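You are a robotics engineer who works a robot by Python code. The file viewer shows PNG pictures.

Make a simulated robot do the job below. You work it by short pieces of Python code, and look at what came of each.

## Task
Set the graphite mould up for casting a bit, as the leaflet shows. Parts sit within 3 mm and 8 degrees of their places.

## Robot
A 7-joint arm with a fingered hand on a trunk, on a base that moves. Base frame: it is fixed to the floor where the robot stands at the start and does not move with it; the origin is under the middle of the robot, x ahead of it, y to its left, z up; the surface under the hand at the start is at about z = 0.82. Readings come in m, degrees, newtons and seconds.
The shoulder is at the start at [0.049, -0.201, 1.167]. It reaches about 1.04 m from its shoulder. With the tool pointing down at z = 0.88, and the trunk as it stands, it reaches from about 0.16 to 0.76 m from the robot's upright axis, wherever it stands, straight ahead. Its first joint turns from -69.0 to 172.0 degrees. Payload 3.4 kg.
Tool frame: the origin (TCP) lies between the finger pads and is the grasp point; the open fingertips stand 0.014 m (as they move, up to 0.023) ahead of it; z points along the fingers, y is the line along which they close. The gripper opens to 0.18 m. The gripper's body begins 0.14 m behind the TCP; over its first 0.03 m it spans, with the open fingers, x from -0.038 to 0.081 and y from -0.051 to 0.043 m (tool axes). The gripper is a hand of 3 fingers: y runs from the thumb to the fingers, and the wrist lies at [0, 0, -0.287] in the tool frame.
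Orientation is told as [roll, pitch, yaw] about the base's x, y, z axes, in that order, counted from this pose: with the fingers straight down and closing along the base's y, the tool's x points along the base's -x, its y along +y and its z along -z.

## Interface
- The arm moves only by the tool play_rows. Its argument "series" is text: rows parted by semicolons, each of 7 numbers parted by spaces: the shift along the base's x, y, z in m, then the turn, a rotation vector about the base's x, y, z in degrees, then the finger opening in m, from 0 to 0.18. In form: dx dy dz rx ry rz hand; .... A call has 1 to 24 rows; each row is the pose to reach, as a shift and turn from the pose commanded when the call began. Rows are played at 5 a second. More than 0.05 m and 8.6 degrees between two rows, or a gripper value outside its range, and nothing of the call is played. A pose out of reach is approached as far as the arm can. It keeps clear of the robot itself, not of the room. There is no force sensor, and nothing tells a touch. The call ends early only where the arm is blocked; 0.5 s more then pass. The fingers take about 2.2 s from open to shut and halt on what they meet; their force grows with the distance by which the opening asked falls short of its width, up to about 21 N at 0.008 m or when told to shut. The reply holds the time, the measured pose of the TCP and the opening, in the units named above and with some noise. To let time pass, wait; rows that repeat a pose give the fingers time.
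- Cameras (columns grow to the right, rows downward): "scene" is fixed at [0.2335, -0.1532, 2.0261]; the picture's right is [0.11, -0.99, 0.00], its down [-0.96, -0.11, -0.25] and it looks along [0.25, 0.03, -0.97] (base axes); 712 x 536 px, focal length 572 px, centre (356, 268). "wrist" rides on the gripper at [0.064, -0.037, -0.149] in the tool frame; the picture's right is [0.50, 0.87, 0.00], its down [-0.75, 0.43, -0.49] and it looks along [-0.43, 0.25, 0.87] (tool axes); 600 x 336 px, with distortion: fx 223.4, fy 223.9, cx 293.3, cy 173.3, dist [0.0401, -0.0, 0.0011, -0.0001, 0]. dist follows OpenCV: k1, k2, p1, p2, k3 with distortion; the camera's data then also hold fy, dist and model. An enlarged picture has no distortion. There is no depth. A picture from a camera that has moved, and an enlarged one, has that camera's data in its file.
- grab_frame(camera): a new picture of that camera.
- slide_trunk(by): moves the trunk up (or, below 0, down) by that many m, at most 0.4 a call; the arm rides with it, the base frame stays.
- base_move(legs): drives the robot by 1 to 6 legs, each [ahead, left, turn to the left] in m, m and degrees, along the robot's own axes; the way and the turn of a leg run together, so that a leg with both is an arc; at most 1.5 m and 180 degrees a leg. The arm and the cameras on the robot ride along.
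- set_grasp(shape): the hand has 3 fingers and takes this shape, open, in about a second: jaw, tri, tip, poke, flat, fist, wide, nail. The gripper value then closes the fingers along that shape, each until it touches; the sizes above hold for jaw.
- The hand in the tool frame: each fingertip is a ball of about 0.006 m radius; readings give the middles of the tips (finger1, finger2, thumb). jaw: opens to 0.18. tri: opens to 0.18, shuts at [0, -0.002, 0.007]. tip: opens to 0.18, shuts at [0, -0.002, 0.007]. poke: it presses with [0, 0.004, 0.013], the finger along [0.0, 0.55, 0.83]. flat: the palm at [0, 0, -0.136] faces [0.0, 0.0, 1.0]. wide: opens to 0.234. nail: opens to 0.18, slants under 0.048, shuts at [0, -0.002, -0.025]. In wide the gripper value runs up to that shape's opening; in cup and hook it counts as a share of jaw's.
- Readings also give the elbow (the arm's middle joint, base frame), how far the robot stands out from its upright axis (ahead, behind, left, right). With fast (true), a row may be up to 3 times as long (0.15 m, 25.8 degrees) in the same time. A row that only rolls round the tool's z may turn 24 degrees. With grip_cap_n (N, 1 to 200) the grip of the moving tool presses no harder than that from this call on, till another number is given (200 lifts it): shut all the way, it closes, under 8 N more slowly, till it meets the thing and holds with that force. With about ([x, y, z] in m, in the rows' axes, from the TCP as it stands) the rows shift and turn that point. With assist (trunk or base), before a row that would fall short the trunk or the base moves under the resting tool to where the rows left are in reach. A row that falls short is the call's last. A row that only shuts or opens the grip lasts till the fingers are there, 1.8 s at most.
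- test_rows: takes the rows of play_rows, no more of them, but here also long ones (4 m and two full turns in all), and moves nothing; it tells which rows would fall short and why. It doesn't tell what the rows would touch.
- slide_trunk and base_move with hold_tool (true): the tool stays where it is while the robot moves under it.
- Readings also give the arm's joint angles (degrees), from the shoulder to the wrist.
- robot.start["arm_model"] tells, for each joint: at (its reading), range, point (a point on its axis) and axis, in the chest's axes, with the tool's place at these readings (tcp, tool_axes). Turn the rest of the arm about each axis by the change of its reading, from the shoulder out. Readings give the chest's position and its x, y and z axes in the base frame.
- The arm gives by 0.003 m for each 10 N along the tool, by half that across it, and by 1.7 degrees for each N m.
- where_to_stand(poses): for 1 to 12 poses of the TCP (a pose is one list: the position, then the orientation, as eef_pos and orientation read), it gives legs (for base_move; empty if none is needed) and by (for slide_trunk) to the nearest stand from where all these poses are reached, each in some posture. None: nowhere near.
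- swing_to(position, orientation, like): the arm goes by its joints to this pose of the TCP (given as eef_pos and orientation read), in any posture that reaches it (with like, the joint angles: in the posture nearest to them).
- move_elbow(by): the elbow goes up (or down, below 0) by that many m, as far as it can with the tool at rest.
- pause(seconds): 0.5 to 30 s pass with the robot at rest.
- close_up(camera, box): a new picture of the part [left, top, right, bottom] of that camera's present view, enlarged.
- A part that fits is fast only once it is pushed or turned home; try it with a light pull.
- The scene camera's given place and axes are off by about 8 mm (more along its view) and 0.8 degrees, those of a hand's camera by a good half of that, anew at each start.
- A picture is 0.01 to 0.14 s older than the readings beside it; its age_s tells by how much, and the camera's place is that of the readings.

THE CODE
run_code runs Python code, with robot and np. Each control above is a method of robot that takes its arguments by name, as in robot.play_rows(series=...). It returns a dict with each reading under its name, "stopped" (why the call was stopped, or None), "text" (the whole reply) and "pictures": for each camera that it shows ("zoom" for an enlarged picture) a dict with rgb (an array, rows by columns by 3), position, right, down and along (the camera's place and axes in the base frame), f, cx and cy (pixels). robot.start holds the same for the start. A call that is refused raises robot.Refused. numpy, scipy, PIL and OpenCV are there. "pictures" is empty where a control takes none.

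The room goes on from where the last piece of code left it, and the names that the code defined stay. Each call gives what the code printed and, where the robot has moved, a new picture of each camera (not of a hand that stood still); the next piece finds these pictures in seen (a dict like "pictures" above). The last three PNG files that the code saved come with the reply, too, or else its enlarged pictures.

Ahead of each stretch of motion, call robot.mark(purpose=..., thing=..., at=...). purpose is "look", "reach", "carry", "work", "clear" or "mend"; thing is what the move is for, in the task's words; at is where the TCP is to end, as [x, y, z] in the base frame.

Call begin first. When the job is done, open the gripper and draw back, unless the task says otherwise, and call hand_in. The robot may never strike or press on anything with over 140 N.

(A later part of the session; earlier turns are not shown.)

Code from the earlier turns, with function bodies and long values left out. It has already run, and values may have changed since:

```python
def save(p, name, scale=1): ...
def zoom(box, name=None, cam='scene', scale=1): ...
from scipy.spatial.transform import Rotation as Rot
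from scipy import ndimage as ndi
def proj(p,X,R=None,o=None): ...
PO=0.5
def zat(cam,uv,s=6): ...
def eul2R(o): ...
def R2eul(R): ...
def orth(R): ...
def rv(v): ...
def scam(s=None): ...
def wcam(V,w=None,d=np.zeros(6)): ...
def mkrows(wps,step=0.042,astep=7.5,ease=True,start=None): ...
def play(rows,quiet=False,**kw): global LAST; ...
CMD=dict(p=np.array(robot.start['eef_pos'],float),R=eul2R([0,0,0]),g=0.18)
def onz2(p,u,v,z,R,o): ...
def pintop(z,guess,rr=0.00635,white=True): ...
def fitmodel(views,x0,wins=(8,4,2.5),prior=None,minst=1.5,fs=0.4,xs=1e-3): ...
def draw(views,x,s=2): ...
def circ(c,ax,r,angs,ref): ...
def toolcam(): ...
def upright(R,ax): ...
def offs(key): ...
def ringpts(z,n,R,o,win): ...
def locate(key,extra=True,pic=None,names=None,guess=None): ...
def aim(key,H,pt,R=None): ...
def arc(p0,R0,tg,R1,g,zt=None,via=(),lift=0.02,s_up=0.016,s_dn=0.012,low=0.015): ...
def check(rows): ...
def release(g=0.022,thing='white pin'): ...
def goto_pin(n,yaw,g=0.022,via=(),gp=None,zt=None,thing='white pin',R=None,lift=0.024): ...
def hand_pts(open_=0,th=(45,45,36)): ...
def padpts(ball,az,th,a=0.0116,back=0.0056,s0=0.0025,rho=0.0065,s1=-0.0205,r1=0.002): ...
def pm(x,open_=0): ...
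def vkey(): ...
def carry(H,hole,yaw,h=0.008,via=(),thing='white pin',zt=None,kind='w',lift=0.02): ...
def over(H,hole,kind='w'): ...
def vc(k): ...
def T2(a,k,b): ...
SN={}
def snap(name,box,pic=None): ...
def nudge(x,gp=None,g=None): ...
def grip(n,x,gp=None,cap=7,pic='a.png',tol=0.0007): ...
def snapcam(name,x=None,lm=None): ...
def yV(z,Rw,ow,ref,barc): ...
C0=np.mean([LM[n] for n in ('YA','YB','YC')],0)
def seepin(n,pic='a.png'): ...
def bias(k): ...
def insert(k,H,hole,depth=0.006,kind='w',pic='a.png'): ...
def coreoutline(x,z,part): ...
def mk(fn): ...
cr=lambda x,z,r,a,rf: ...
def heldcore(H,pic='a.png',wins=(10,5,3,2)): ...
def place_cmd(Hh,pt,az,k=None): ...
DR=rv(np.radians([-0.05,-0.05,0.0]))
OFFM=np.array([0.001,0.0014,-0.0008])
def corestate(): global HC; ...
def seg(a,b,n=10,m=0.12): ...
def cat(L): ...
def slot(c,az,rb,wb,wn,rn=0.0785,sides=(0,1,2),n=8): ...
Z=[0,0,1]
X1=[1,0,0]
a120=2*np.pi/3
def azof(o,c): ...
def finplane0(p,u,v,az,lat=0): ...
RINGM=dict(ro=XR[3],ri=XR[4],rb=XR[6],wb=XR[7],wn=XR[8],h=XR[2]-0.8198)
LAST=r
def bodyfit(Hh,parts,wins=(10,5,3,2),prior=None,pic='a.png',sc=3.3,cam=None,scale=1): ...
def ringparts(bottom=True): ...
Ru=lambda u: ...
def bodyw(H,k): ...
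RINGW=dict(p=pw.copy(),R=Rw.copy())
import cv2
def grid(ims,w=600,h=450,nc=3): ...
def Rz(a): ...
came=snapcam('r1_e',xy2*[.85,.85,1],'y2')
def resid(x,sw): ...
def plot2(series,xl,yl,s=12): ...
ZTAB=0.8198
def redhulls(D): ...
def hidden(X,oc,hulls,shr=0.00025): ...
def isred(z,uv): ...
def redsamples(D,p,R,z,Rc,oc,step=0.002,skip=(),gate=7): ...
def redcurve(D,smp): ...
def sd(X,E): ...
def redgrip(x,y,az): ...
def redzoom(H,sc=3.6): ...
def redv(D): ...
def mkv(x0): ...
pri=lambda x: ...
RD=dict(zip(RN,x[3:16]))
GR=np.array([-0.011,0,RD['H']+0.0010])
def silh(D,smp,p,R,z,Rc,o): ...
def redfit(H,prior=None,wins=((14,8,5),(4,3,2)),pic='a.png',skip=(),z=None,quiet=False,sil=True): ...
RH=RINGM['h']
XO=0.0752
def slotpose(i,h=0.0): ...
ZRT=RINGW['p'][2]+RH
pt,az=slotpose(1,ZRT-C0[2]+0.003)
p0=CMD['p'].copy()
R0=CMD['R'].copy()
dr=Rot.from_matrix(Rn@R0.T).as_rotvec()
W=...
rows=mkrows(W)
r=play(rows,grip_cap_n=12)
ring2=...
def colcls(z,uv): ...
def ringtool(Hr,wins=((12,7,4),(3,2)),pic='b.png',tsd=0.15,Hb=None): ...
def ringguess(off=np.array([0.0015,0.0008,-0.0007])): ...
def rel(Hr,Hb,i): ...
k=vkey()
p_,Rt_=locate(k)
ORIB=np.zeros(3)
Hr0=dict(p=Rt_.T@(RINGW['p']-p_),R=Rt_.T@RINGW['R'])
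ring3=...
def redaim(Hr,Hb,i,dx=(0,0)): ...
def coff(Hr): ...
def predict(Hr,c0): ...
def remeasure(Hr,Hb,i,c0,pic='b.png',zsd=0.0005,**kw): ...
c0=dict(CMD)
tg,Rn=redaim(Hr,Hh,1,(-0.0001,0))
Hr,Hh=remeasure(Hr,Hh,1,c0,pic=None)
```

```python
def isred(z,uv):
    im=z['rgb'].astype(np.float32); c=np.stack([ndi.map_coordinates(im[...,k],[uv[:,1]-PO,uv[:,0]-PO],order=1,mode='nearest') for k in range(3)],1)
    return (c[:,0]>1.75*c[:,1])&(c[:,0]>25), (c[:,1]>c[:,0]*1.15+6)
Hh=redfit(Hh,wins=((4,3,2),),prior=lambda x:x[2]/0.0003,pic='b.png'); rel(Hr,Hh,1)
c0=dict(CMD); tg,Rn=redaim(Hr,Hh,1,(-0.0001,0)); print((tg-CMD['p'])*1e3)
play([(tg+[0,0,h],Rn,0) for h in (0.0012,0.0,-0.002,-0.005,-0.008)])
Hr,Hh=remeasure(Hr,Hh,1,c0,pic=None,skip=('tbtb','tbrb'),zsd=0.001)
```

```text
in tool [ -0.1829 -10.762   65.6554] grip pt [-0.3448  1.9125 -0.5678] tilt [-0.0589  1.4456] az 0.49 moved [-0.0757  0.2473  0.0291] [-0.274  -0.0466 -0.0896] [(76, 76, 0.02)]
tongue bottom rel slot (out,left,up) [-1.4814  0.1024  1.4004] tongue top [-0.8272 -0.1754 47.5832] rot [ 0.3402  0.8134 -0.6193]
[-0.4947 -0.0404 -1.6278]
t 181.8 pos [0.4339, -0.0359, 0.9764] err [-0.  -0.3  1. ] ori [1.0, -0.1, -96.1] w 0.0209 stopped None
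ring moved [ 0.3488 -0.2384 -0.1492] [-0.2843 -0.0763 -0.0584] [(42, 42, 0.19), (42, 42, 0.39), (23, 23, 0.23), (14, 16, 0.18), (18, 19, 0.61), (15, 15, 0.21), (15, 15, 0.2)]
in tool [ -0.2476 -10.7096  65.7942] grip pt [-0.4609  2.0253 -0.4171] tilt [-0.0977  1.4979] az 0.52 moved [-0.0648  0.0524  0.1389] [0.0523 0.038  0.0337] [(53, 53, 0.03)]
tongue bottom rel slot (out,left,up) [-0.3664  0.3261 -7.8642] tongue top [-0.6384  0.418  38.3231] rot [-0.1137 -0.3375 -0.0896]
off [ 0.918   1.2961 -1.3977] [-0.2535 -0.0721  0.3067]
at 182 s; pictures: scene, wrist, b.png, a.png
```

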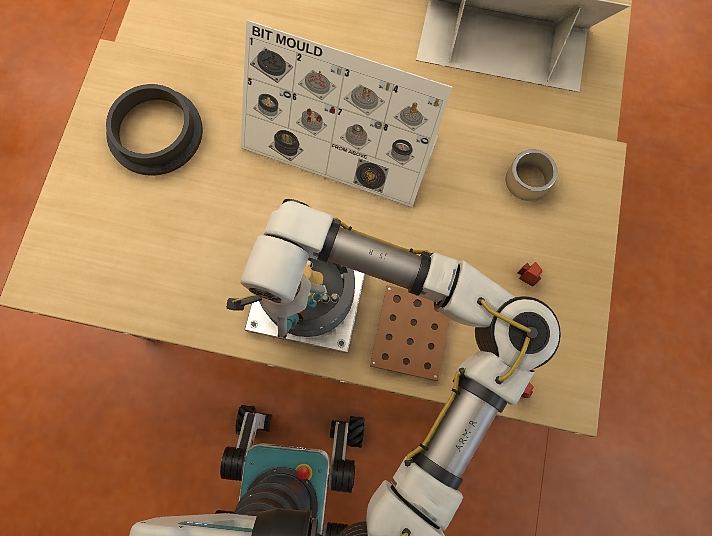

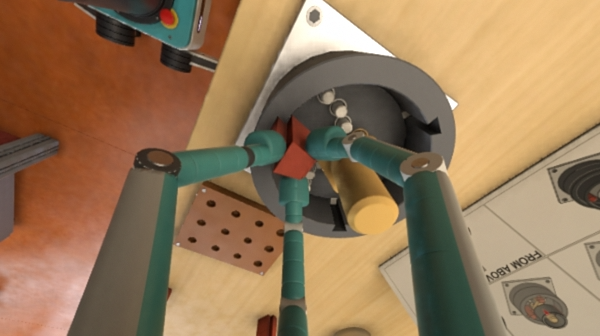

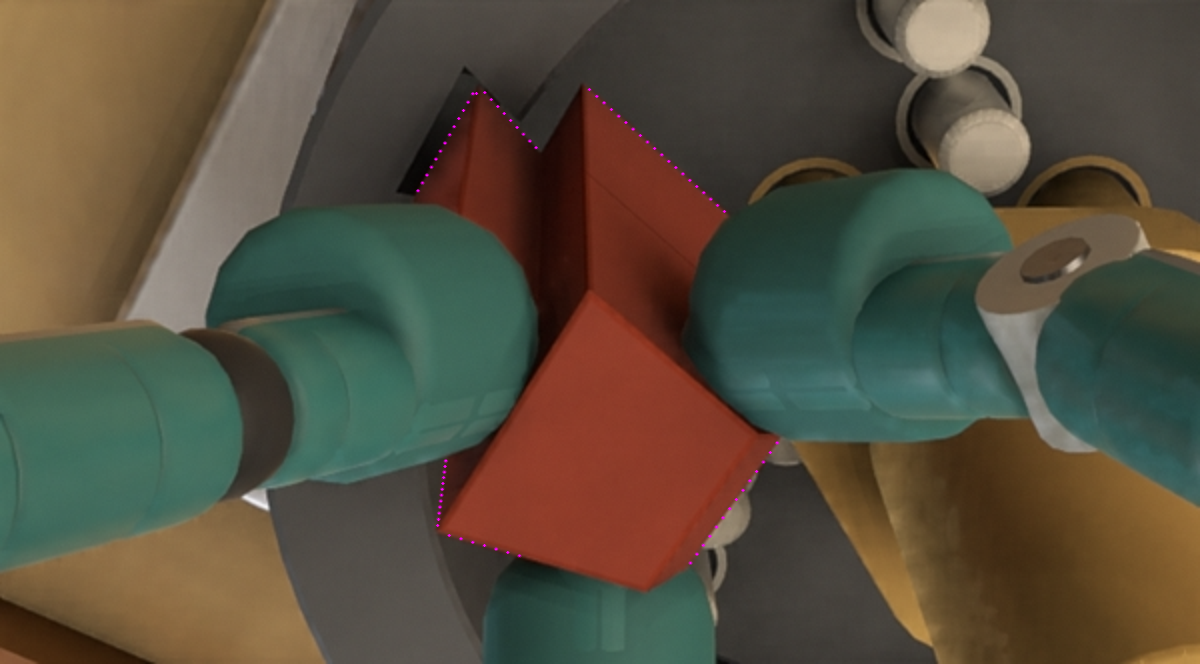

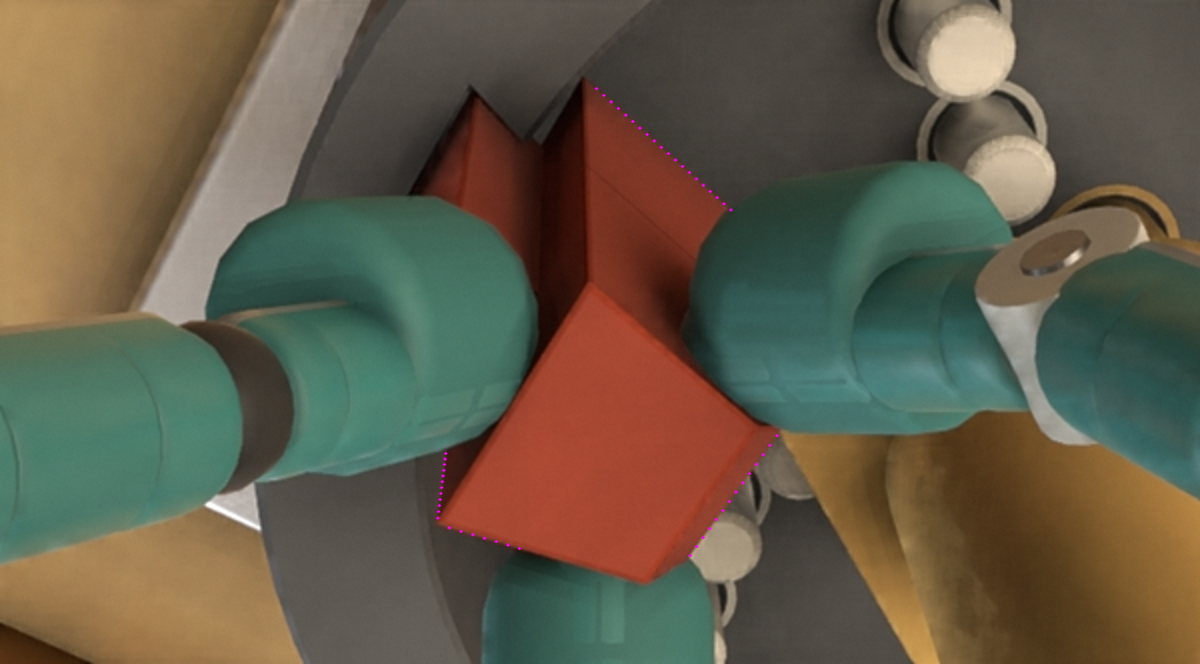

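```python
c0=dict(CMD); tg,Rn=redaim(Hr,Hh,1,(0.0,0)); print((tg-CMD['p'])*1e3)
play([(tg+[0,0,h],Rn,0) for h in (-0.012,-0.019,-0.027,-0.035,-0.041,-0.0448,-0.0463)])
Hr,Hh=remeasure(Hr,Hh,1,c0,pic=None,skip=('tbtb','tbrb','tbtt'),zsd=0.001)
```

```text
[-0.6788  0.5497  7.9629]
t 184.1 pos [0.4328, -0.0351, 0.9374] err [-0.4 -0.   0.3] ori [1.4, 0.1, -95.6] w 0.0214 stopped None
ring moved [-1.0784  0.4192 -0.5158] [ 0.0294 -0.335   0.4289] [(42, 42, 0.2), (42, 42, 0.2), (23, 23, 0.39), (15, 15, 0.42), (18, 21, 0.73), (6, 6, 0.02), (22, 23, 0.42)]
in tool [  0.1365 -11.4048  64.5098] grip pt [ 0.1623  1.8619 -1.5974] tilt [0.1072 1.9582] az 0.51 moved [ 0.3841 -0.6952 -1.2844] [ 0.4605 -0.2046 -0.0124] [(38, 41, 0.03)]
tongue bottom rel slot (out,left,up) [  1.0977  -1.0234 -45.5336] tongue top [ 0.749  -0.9336  0.6532] rot [-0.1131 -0.4321  0.4451]
off [ 1.293   0.7779 -0.8466] [-0.5722 -0.0108 -0.131 ]
at 184 s; pictures: scene, wrist, a.png
```

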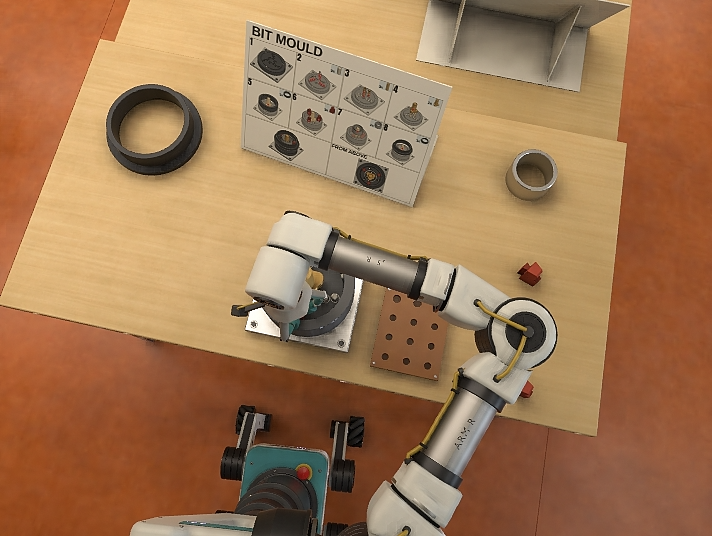

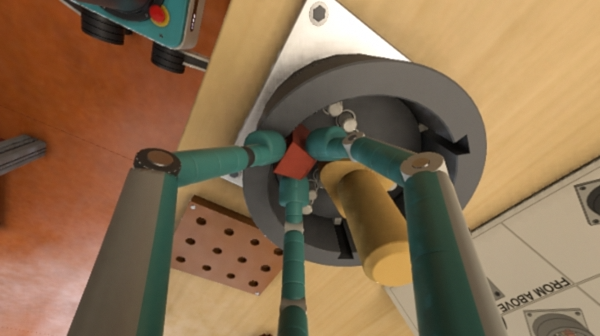

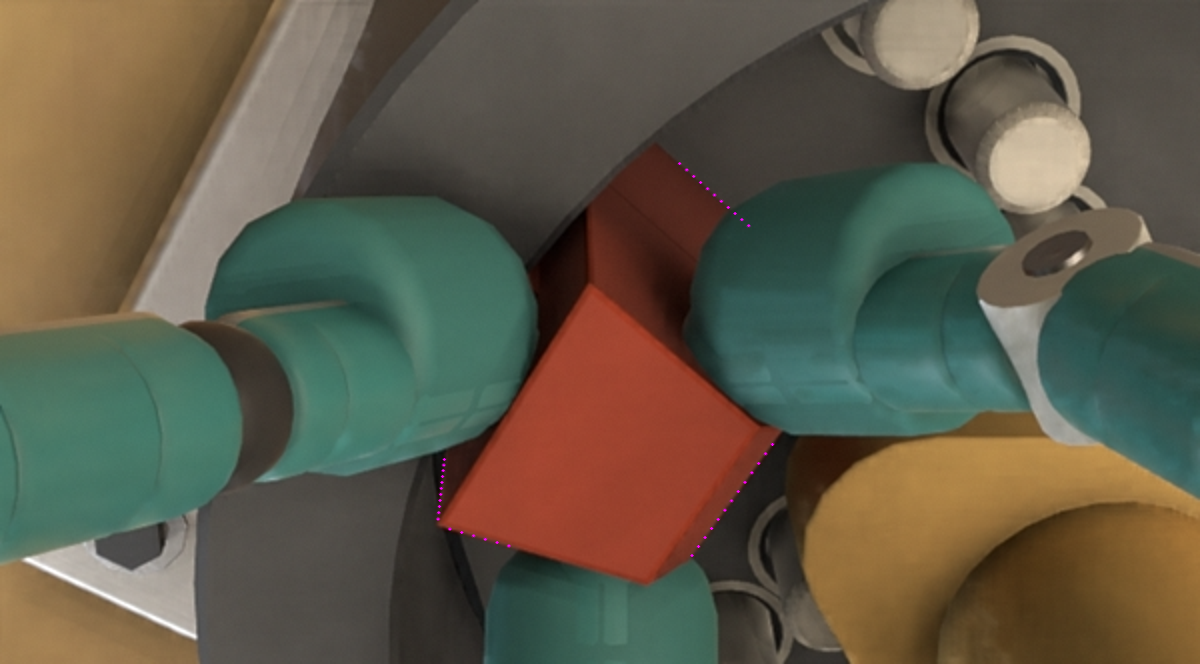

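```python
release(0.035,'red block')
z=zoom([243,112,343,182],'b.png',cam='wrist',scale=2)
red4='''
def redmask(D,p,R,z,Rc,o):
    V=redv(D); g=lambda ns:[V[n+s] for n in ns for s in 'LR']; m=[[0,s*D['wo'],D['hs']] for s in (1,-1)]
    M=np.zeros(z['rgb'].shape[:2],np.uint8)
    for P in (g(['ob','ib','is'])+m,g(['js','cb','ct','ot'])+m,g(['rb','tb','rt','tt'])):
        uv=proj(z,np.array(P)@R.T+p,Rc,o)-PO; cv2.fillConvexPoly(M,cv2.convexHull((uv*16).astype(np.int32)),1,shift=4)
    return M>0
def tablefit(views,xy,azs=range(0,360,15),pic='a.png'):
    z,Rc,o=views[0]; im=z['rgb'].astype(float); S=(im[...,0]>1.9*im[...,1])&(im[...,0]>40); n,lab,st,ce=cv2.connectedComponentsWithStats(S.astype(np.uint8))
    u0=proj(z,np.r_[xy,ZTAB+0.03],Rc,o)[0]; j=1+np.argmin([np.linalg.norm(ce[i]-u0)+(1e4 if st[i,4]<400 else 0) for i in range(1,n)]); S=lab==j; cs=np.argwhere(S).mean(0)[::-1]; best=[]
    for az in azs:
        p=np.r_[xy,ZTAB]
        for it in range(3):
            M=redmask(RD,p,Rz(az),z,Rc,o); cm=np.argwhere(M).mean(0)[::-1]; p=p+onz2(z,*cs,ZTAB+0.033,Rc,o)-onz2(z,*cm,ZTAB+0.033,Rc,o)
        M=redmask(RD,p,Rz(az),z,Rc,o); best.append(((M&S).sum()/(M|S).sum(),az,p))
    best.sort(key=lambda b:-b[0]); print([(round(b[0],3),b[1]) for b in best[:4]]); x=np.r_[best[0][2][:2],best[0][1]*1e-3]; out=[]; ims=[]
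    for z,Rc,o in views:
        for w in ((16,10,6),(4,3,2)):
            p,R=np.r_[x[:2],ZTAB],Rz(x[2]*1e3); PT=redcurve(RD,silh(RD,redsamples(RD,p,R,z,Rc,o,gate=w[0]),p,R,z,Rc,o))
            V=[(z,Rc,o,lambda x,PT=PT:(PT[0]@Rz(x[2]*1e3).T+np.r_[x[:2],ZTAB],PT[1]@Rz(x[2]*1e3).T))]; x,info=fitmodel(V,x,wins=w)
        print(x,info); out.append(x.copy()); ims.append(draw(V,x,1)[0])
    if pic: save(grid(ims),pic)
    return out
'''
exec(red4)
Rs,os_=scam()
zs2=zat('scene',(530,272),6)
o2=tablefit([(SN['r2_a']['z'],*wcam(SN['r2_a']['V'])),(SN['r2_b']['z'],*came),(zs2,Rs,os_)],(0.584,-0.515))
o3=tablefit([(SN['r3_a']['z'],*wcam(SN['r3_a']['V']))],(0.343,-0.504),pic='c.png')
```

```text
[(np.float64(0.793), 210), (np.float64(0.787), 195), (np.float64(0.773), 75), (np.float64(0.772), 60)]
[ 0.5712 -0.515   0.2073] [(4, 50, 0.26)]
[ 0.5659 -0.5132  0.2069] [(23, 71, 0.14)]
[ 0.5714 -0.5217  0.2164] [(43, 96, 1.0)]
[(np.float64(0.967), 60), (np.float64(0.895), 240), (np.float64(0.871), 45), (np.float64(0.862), 75)]
[ 0.3453 -0.4912  0.0602] [(79, 116, 0.1)]
at 186 s; pictures: scene, wrist, b.png, a.png, c.png
```

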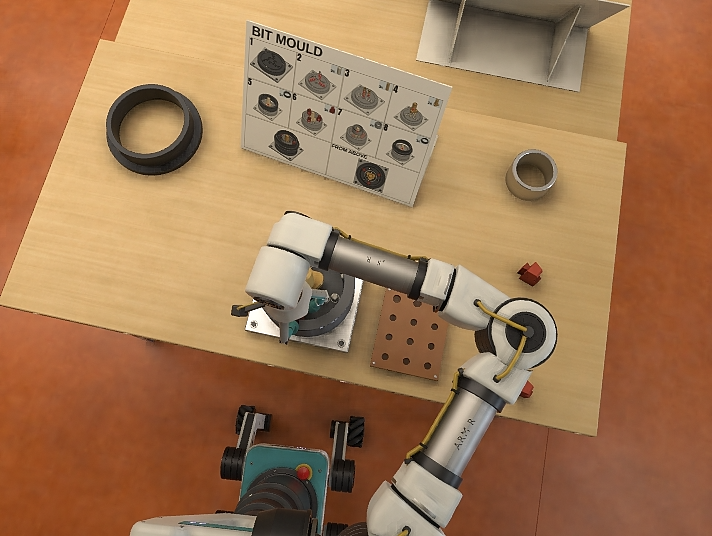

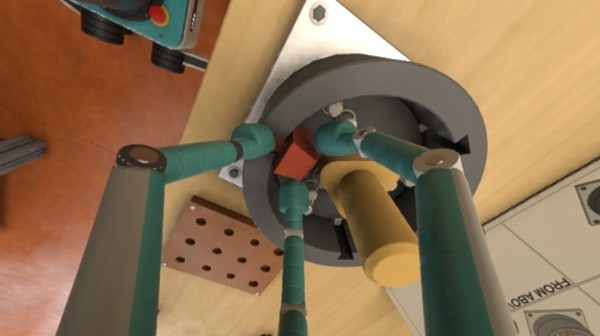

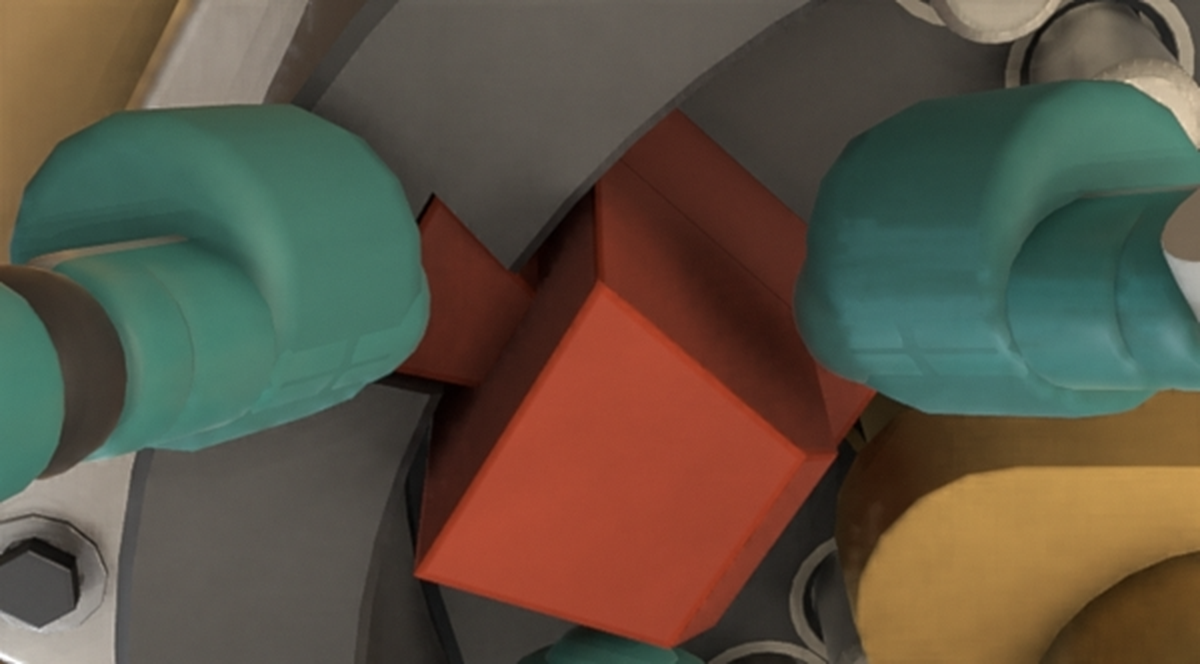

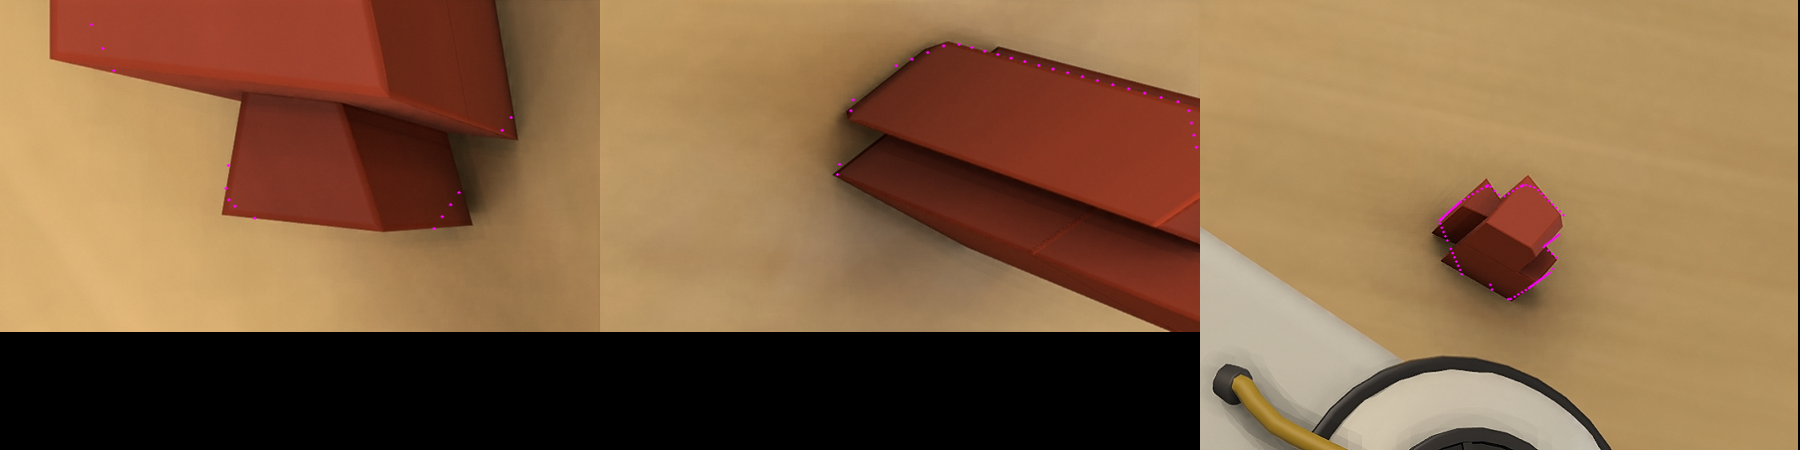

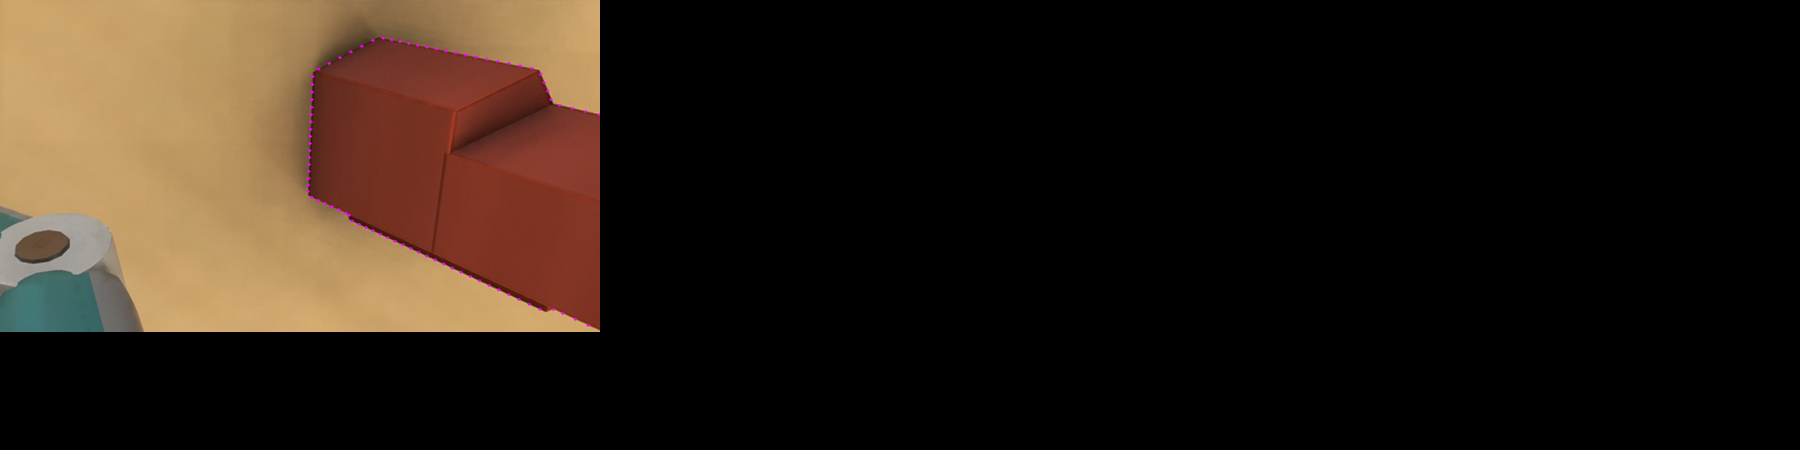

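```python
o2=tablefit([(zs2,Rs,os_),(SN['r2_b']['z'],*came),(SN['r2_a']['z'],*wcam(SN['r2_a']['V']))],(0.584,-0.515),azs=range(0,100,5))
```

```text
[(np.float64(0.938), 55), (np.float64(0.935), 50), (np.float64(0.895), 60), (np.float64(0.889), 45)]
[ 0.5877 -0.5057  0.0529] [(131, 134, 0.22)]
[ 0.5878 -0.5023  0.0532] [(44, 120, 0.77)]
[ 0.5875 -0.5053  0.0529] [(74, 128, 0.2)]
at 186 s; pictures: a.png
```

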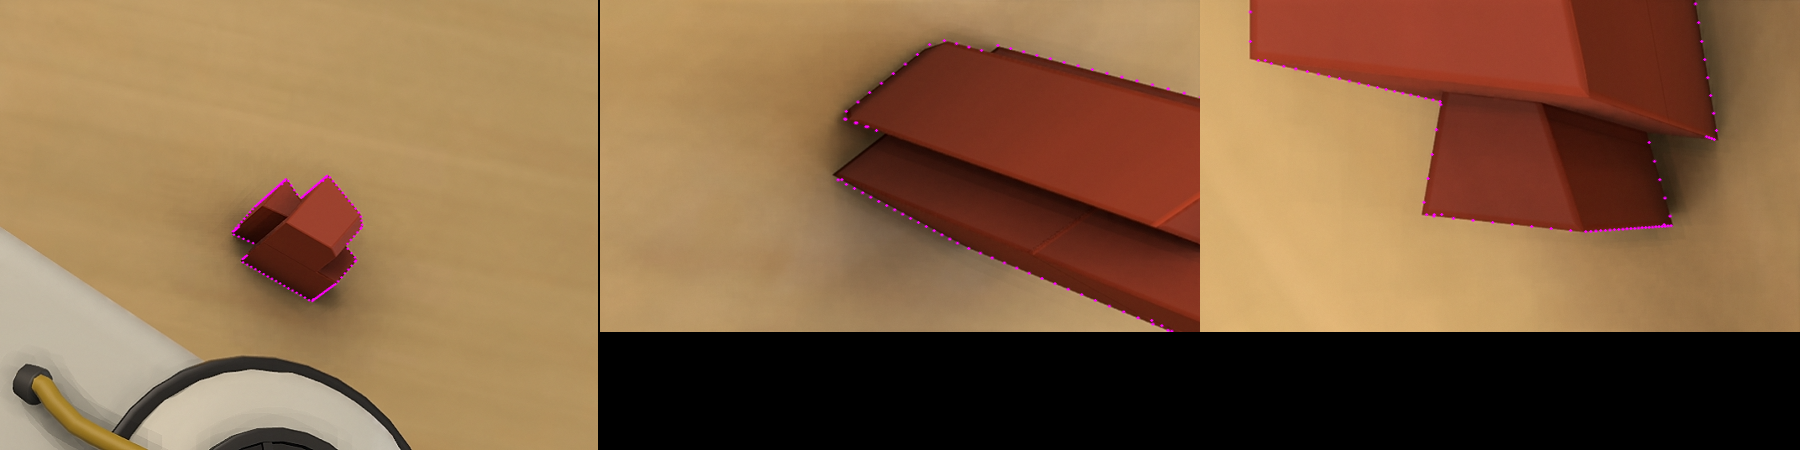

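```python
OFFR=np.array([0.0018,0.0008,-0.0007])
def gotored(x,y,az,g0=0.035):
    tg,Rg=redgrip(x,y,az); tg=tg+OFFR; Rg=DR@Rg
    p0=CMD['p'].copy(); R0=CMD['R'].copy(); dr=Rot.from_matrix(Rg@R0.T).as_rotvec()
    W=[(p0+[0,0,0.018],R0,g0,0.014),(np.r_[p0[:2],1.02],R0,g0,0.04)]
    W+=[(np.r_[(p0+(tg-p0)*f_)[:2],z_],rv(dr*fr)@R0,0.046) for f_,z_,fr in ((0.08,1.034,0.08),(0.3,1.036,0.32),(0.7,1.01,0.72),(0.94,0.968,0.95))]+[(tg+[0,0,0.05],Rg,0.046),(tg+[0,0,0.026],Rg,0.046,0.02)]
    rows=mkrows(W); check(rows); robot.mark(purpose='reach',thing='red block',at=tg.tolist()); r=play(rows); print(len(rows),r['joint angles'])
    pt=CMD['p']-OFFR; Rt=DR.T@CMD['R']; H0=dict(p=Rt.T@(np.r_[x,y,ZTAB]-pt),R=Rt.T@Rz(az))
    return redfit(H0,prior=lambda x:np.r_[x[3:5]*10/np.radians(0.2)],wins=((20,12,7),(8,5),(3,2)))
R2POSE=(0.5876,-0.5053,52.9); R3POSE=(0.3453,-0.4912,60.2)
H1=gotored(*R3POSE)
```

```text
t 190.7 pos [0.3398, -0.5007, 0.9104] err [-1.8 -0.8 -1.2] ori [0.2, 0.1, 150.5] w 0.0464 stopped None
21 [94.9, 102.1, -87.5, 111.5, -89.5, 92.6, -51.0]
in tool [ -0.5038 -10.0437  90.4127] grip pt [-0.3639  1.1717 23.9269] tilt [0.1638 0.1857] az 0.26 moved [-0.5038  0.9563 -2.1093] [ 0.1854 -0.1642  0.2615] [(200, 200, 0.01)]
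at 191 s; pictures: scene, wrist, a.png
```

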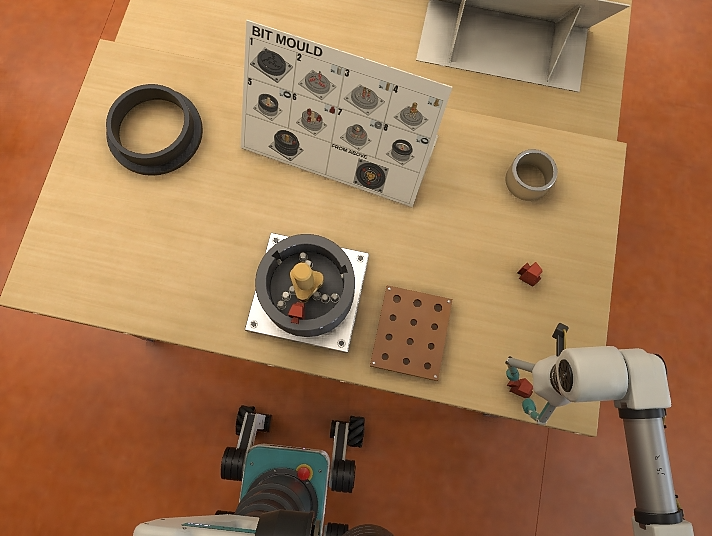

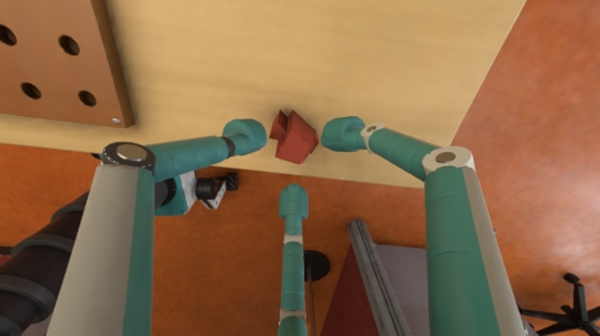

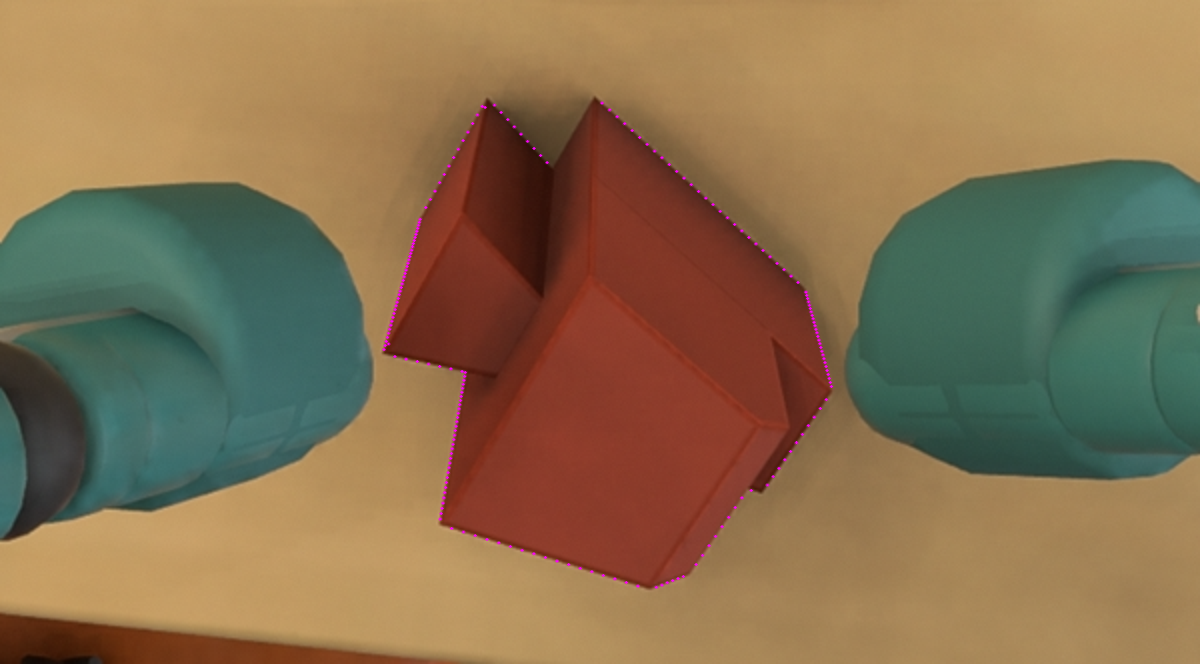

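```python
ZB=zat('scene',(531,175),6); ZF=zat('scene',(154,130),5); ZM=zat('scene',(305,285),4.5)
def downred(H1):
    gp=H1['p']+H1['R']@GR; gp[2]-=0.0002; tg=CMD['p']+CMD['R']@gp; R0=CMD['R'].copy()
    robot.mark(purpose='reach',thing='red block',at=tg.tolist())
    play([(tg+[0,0,h],R0,g_) for h,g_ in ((0.016,0.043),(0.008,0.039),(0.002,0.036),(0,0.033))])
    return redfit(dict(p=H1['p']-gp,R=H1['R']),prior=lambda x:np.r_[x[3:5]*10/np.radians(0.15)],wins=((10,6),(3,2)),pic=None)
def gripred(Hg):
    gp=(Hg['p']+Hg['R']@GR)*[1,1,0.7]; tg=CMD['p']+CMD['R']@gp; R0=CMD['R'].copy()
    r=play([(tg,R0,0.029),(tg,R0,0.0)],grip_cap_n=7.9); print(r['fingertips'])
    return redfit(dict(p=Hg['p']-gp,R=Hg['R']),wins=((10,6),(3,2)),prior=lambda x:(x[2])/0.0005)
Hg=downred(H1)
gp=Hg['p']+Hg['R']@GR
if np.abs(gp).max()<0.0016: Hh=gripred(Hg)
save(grid([ZB['rgb'],ZF['rgb'],ZM['rgb']],640,490),'b.png')
```

```text
t 192.1 pos [0.3398, -0.5006, 0.8883] err [-1.   0.2  0.4] ori [0.2, 0.0, 150.5] w 0.0308 stopped None
in tool [ -0.5685 -10.919   68.3987] grip pt [-0.42    0.2764  1.9095] tilt [0.1547 0.1684] az 0.16 moved [-0.4286  0.2964  1.7129] [-0.0171  0.0094 -0.0997] [(115, 115, 0.01)]
at 192 s; pictures: scene, wrist, b.png
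```

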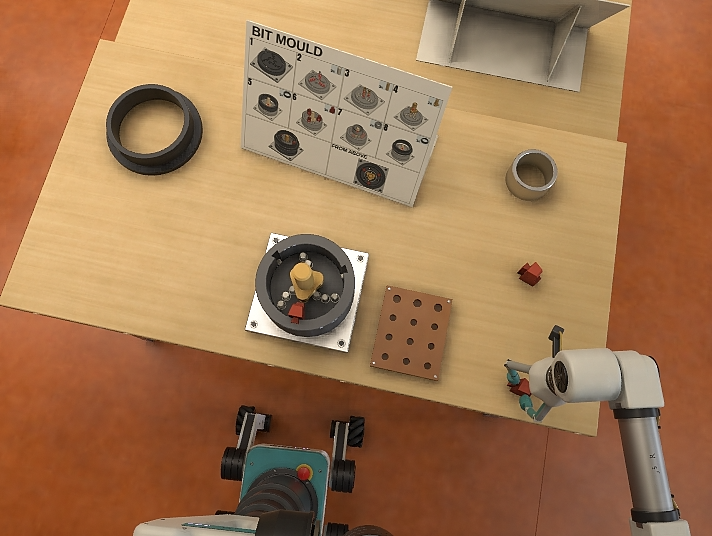

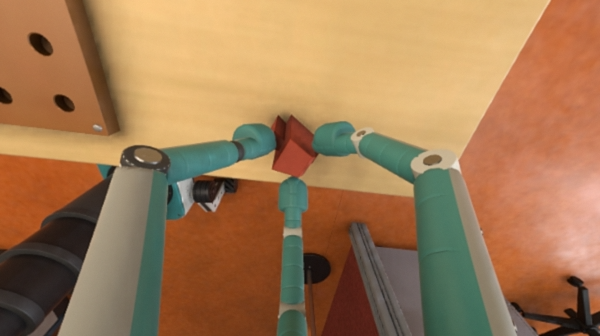

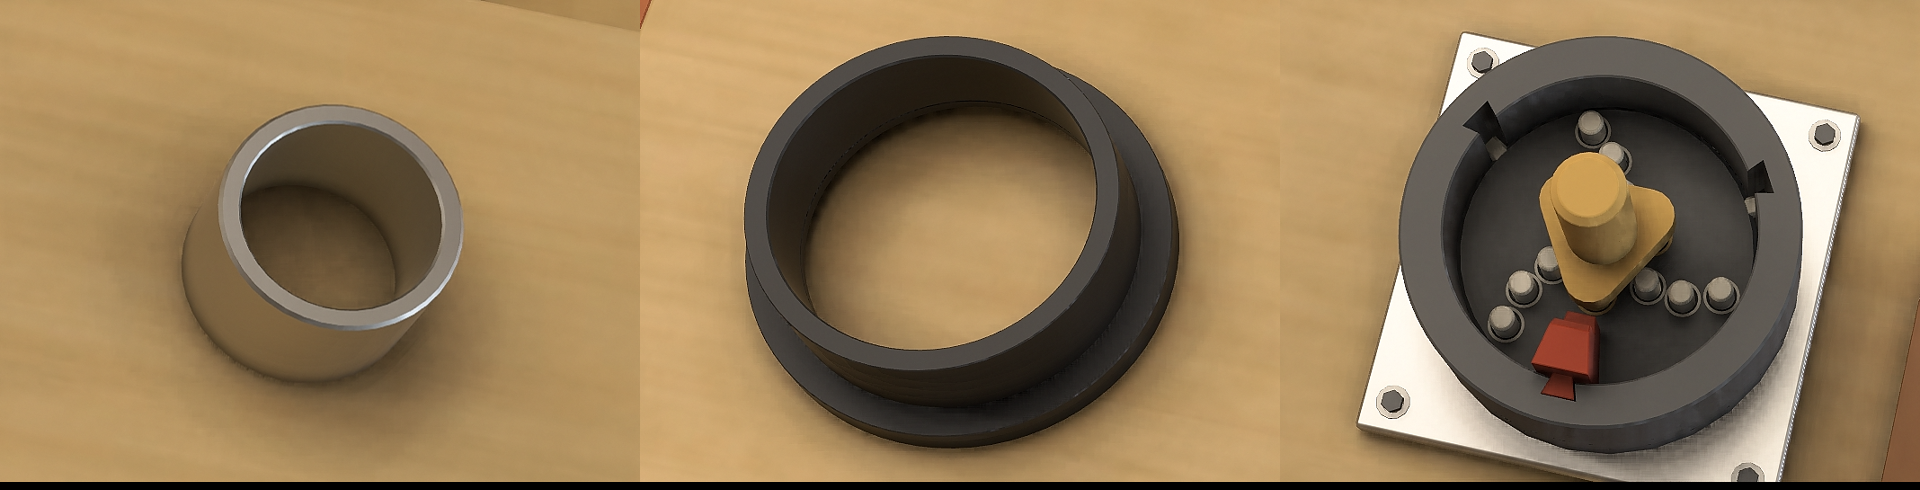

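```python
def gripred(Hg):
    gp=(Hg['p']+Hg['R']@GR)+[0,0,0.0001]; tg=CMD['p']+CMD['R']@gp; R0=CMD['R'].copy()
    r=play([(tg,R0,0.029),(tg,R0,0.0)],grip_cap_n=7.9); print(r['fingertips'])
    return redfit(dict(p=Hg['p']-gp,R=Hg['R']),wins=((10,6),(3,2)),prior=lambda x:(x[2])/0.0007)
Hh=gripred(Hg)
```

```text
t 193.4 pos [0.3396, -0.5007, 0.8872] err [-0.7  0.1  1.3] ori [0.2, 0.1, 150.5] w 0.022 stopped None
[[0.0151, 0.0073, 0.0065], [-0.015, 0.0076, 0.0074], [0.0, -0.0134, 0.0055]]
in tool [ -0.1045 -10.7451  65.8355] grip pt [ 0.2129  0.94   -0.5688] tilt [0.2927 0.5906] az 0.12 moved [ 0.044   0.4503 -0.5537] [ 0.4224 -0.1378 -0.0456] [(76, 81, 0.02)]
at 193 s; pictures: scene, wrist, a.png
```

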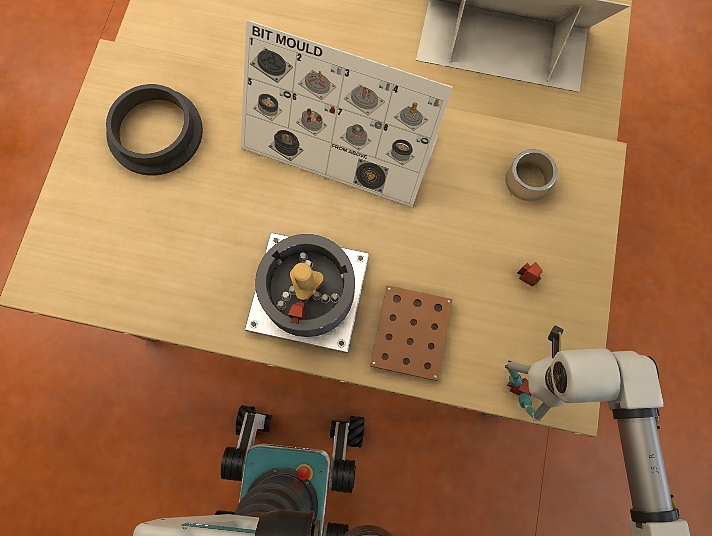

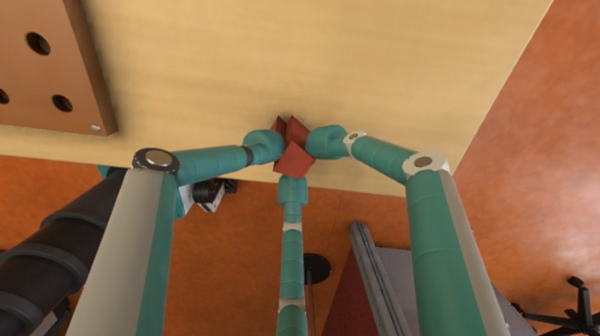

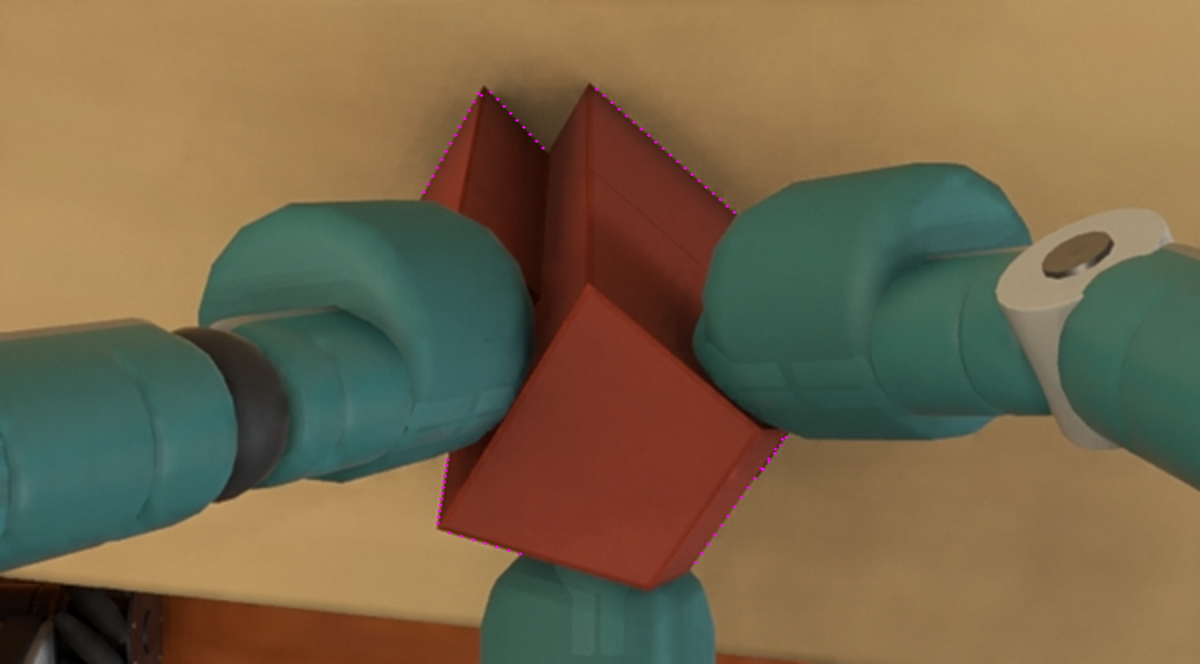

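```python
def carryred(Hh,i,vias,app):
    Hp=dict(p=Hh['p']+[0,-0.0003,-0.0002],R=rv(np.radians([1.1,0,0]))@Hh['R'])
    pt,az=slotpose(i,ZRT-C0[2]+0.003); tg,Rn=place_cmd(Hp,pt,az); tg=tg-OFFM+np.array([0.0013,0.0010,-0.0012])
    p0=CMD['p'].copy(); R0=CMD['R'].copy(); dr=Rot.from_matrix(Rn@R0.T).as_rotvec(); d0=np.array(vias[0][0])-p0; d0[2]=0; d0/=np.linalg.norm(d0)
    W=[(p0+[0,0,0.012],R0,0,0.01),(p0+d0*0.01+[0,0,0.06],R0,0,0.03)]+[(np.array(q_),rv(dr*f_)@R0,0,0.038) for q_,f_ in vias]+[(tg+app,Rn,0,0.028),(tg+[0,0,0.012],Rn,0,0.016),(tg,Rn,0,0.008)]
    rows=mkrows(W); check(rows); robot.mark(purpose='carry',thing='red block',at=(tg-[0,0,0.052]).tolist())
    r=play(rows,grip_cap_n=12); print(len(rows),r['joint angles'])
    Hh=redfit(Hp,wins=((10,6),(3,2)),prior=lambda x:(x[2])/0.0005)
    Hr=ringtool(ringguess(np.array([0.0013,0.0010,-0.0012])),wins=((18,12,7),(7,4),(3,2))); rel(Hr,Hh,i); o=coff(Hr); print('off',o[0]*1e3,np.degrees(Rot.from_matrix(o[1]).as_rotvec()))
    return Hr,Hh
Hr,Hh=carryred(Hh,0,[((0.385,-0.42,1.0),0.15),((0.50,-0.225,1.026),0.55),((0.562,-0.10,1.027),0.85),((0.566,-0.04,1.026),0.95)],np.array([0.01,-0.012,0.031]))
```

```text
t 199.0 pos [0.5385, 0.0097, 0.9904] err [-0.1 -0.2  1.3] ori [1.7, 0.1, 143.4] w 0.0221 stopped None
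23 [103.0, 21.2, -87.4, 84.0, -83.1, 98.0, 9.9]
in tool [ -0.0156 -10.4911  65.7335] grip pt [ 0.0477  2.1077 -0.5042] tilt [0.1998 1.381 ] az 0.88 moved [0.0889 0.554  0.098 ] [-0.3128  0.0724  0.7638] [(68, 74, 0.01)]
ring moved [-1.1757  0.6798 -0.2913] [-0.0497 -0.0147 -0.0429] [(9, 9, 0.15), (42, 42, 0.17), (9, 9, 0.01), (21, 21, 0.19), (7, 7, 0.04), (6, 6, 0.02), (23, 23, 0.22)]
tongue bottom rel slot (out,left,up) [ 0.1221 -1.3314  5.2101] tongue top [ 0.3749 -1.2786 51.3977] rot [-0.0678  0.3131 -0.877 ]
off [-0.0331  1.2278 -0.951 ] [-0.1342 -0.0877  0.1141]
at 199 s; pictures: scene, wrist, a.png, b.png
```

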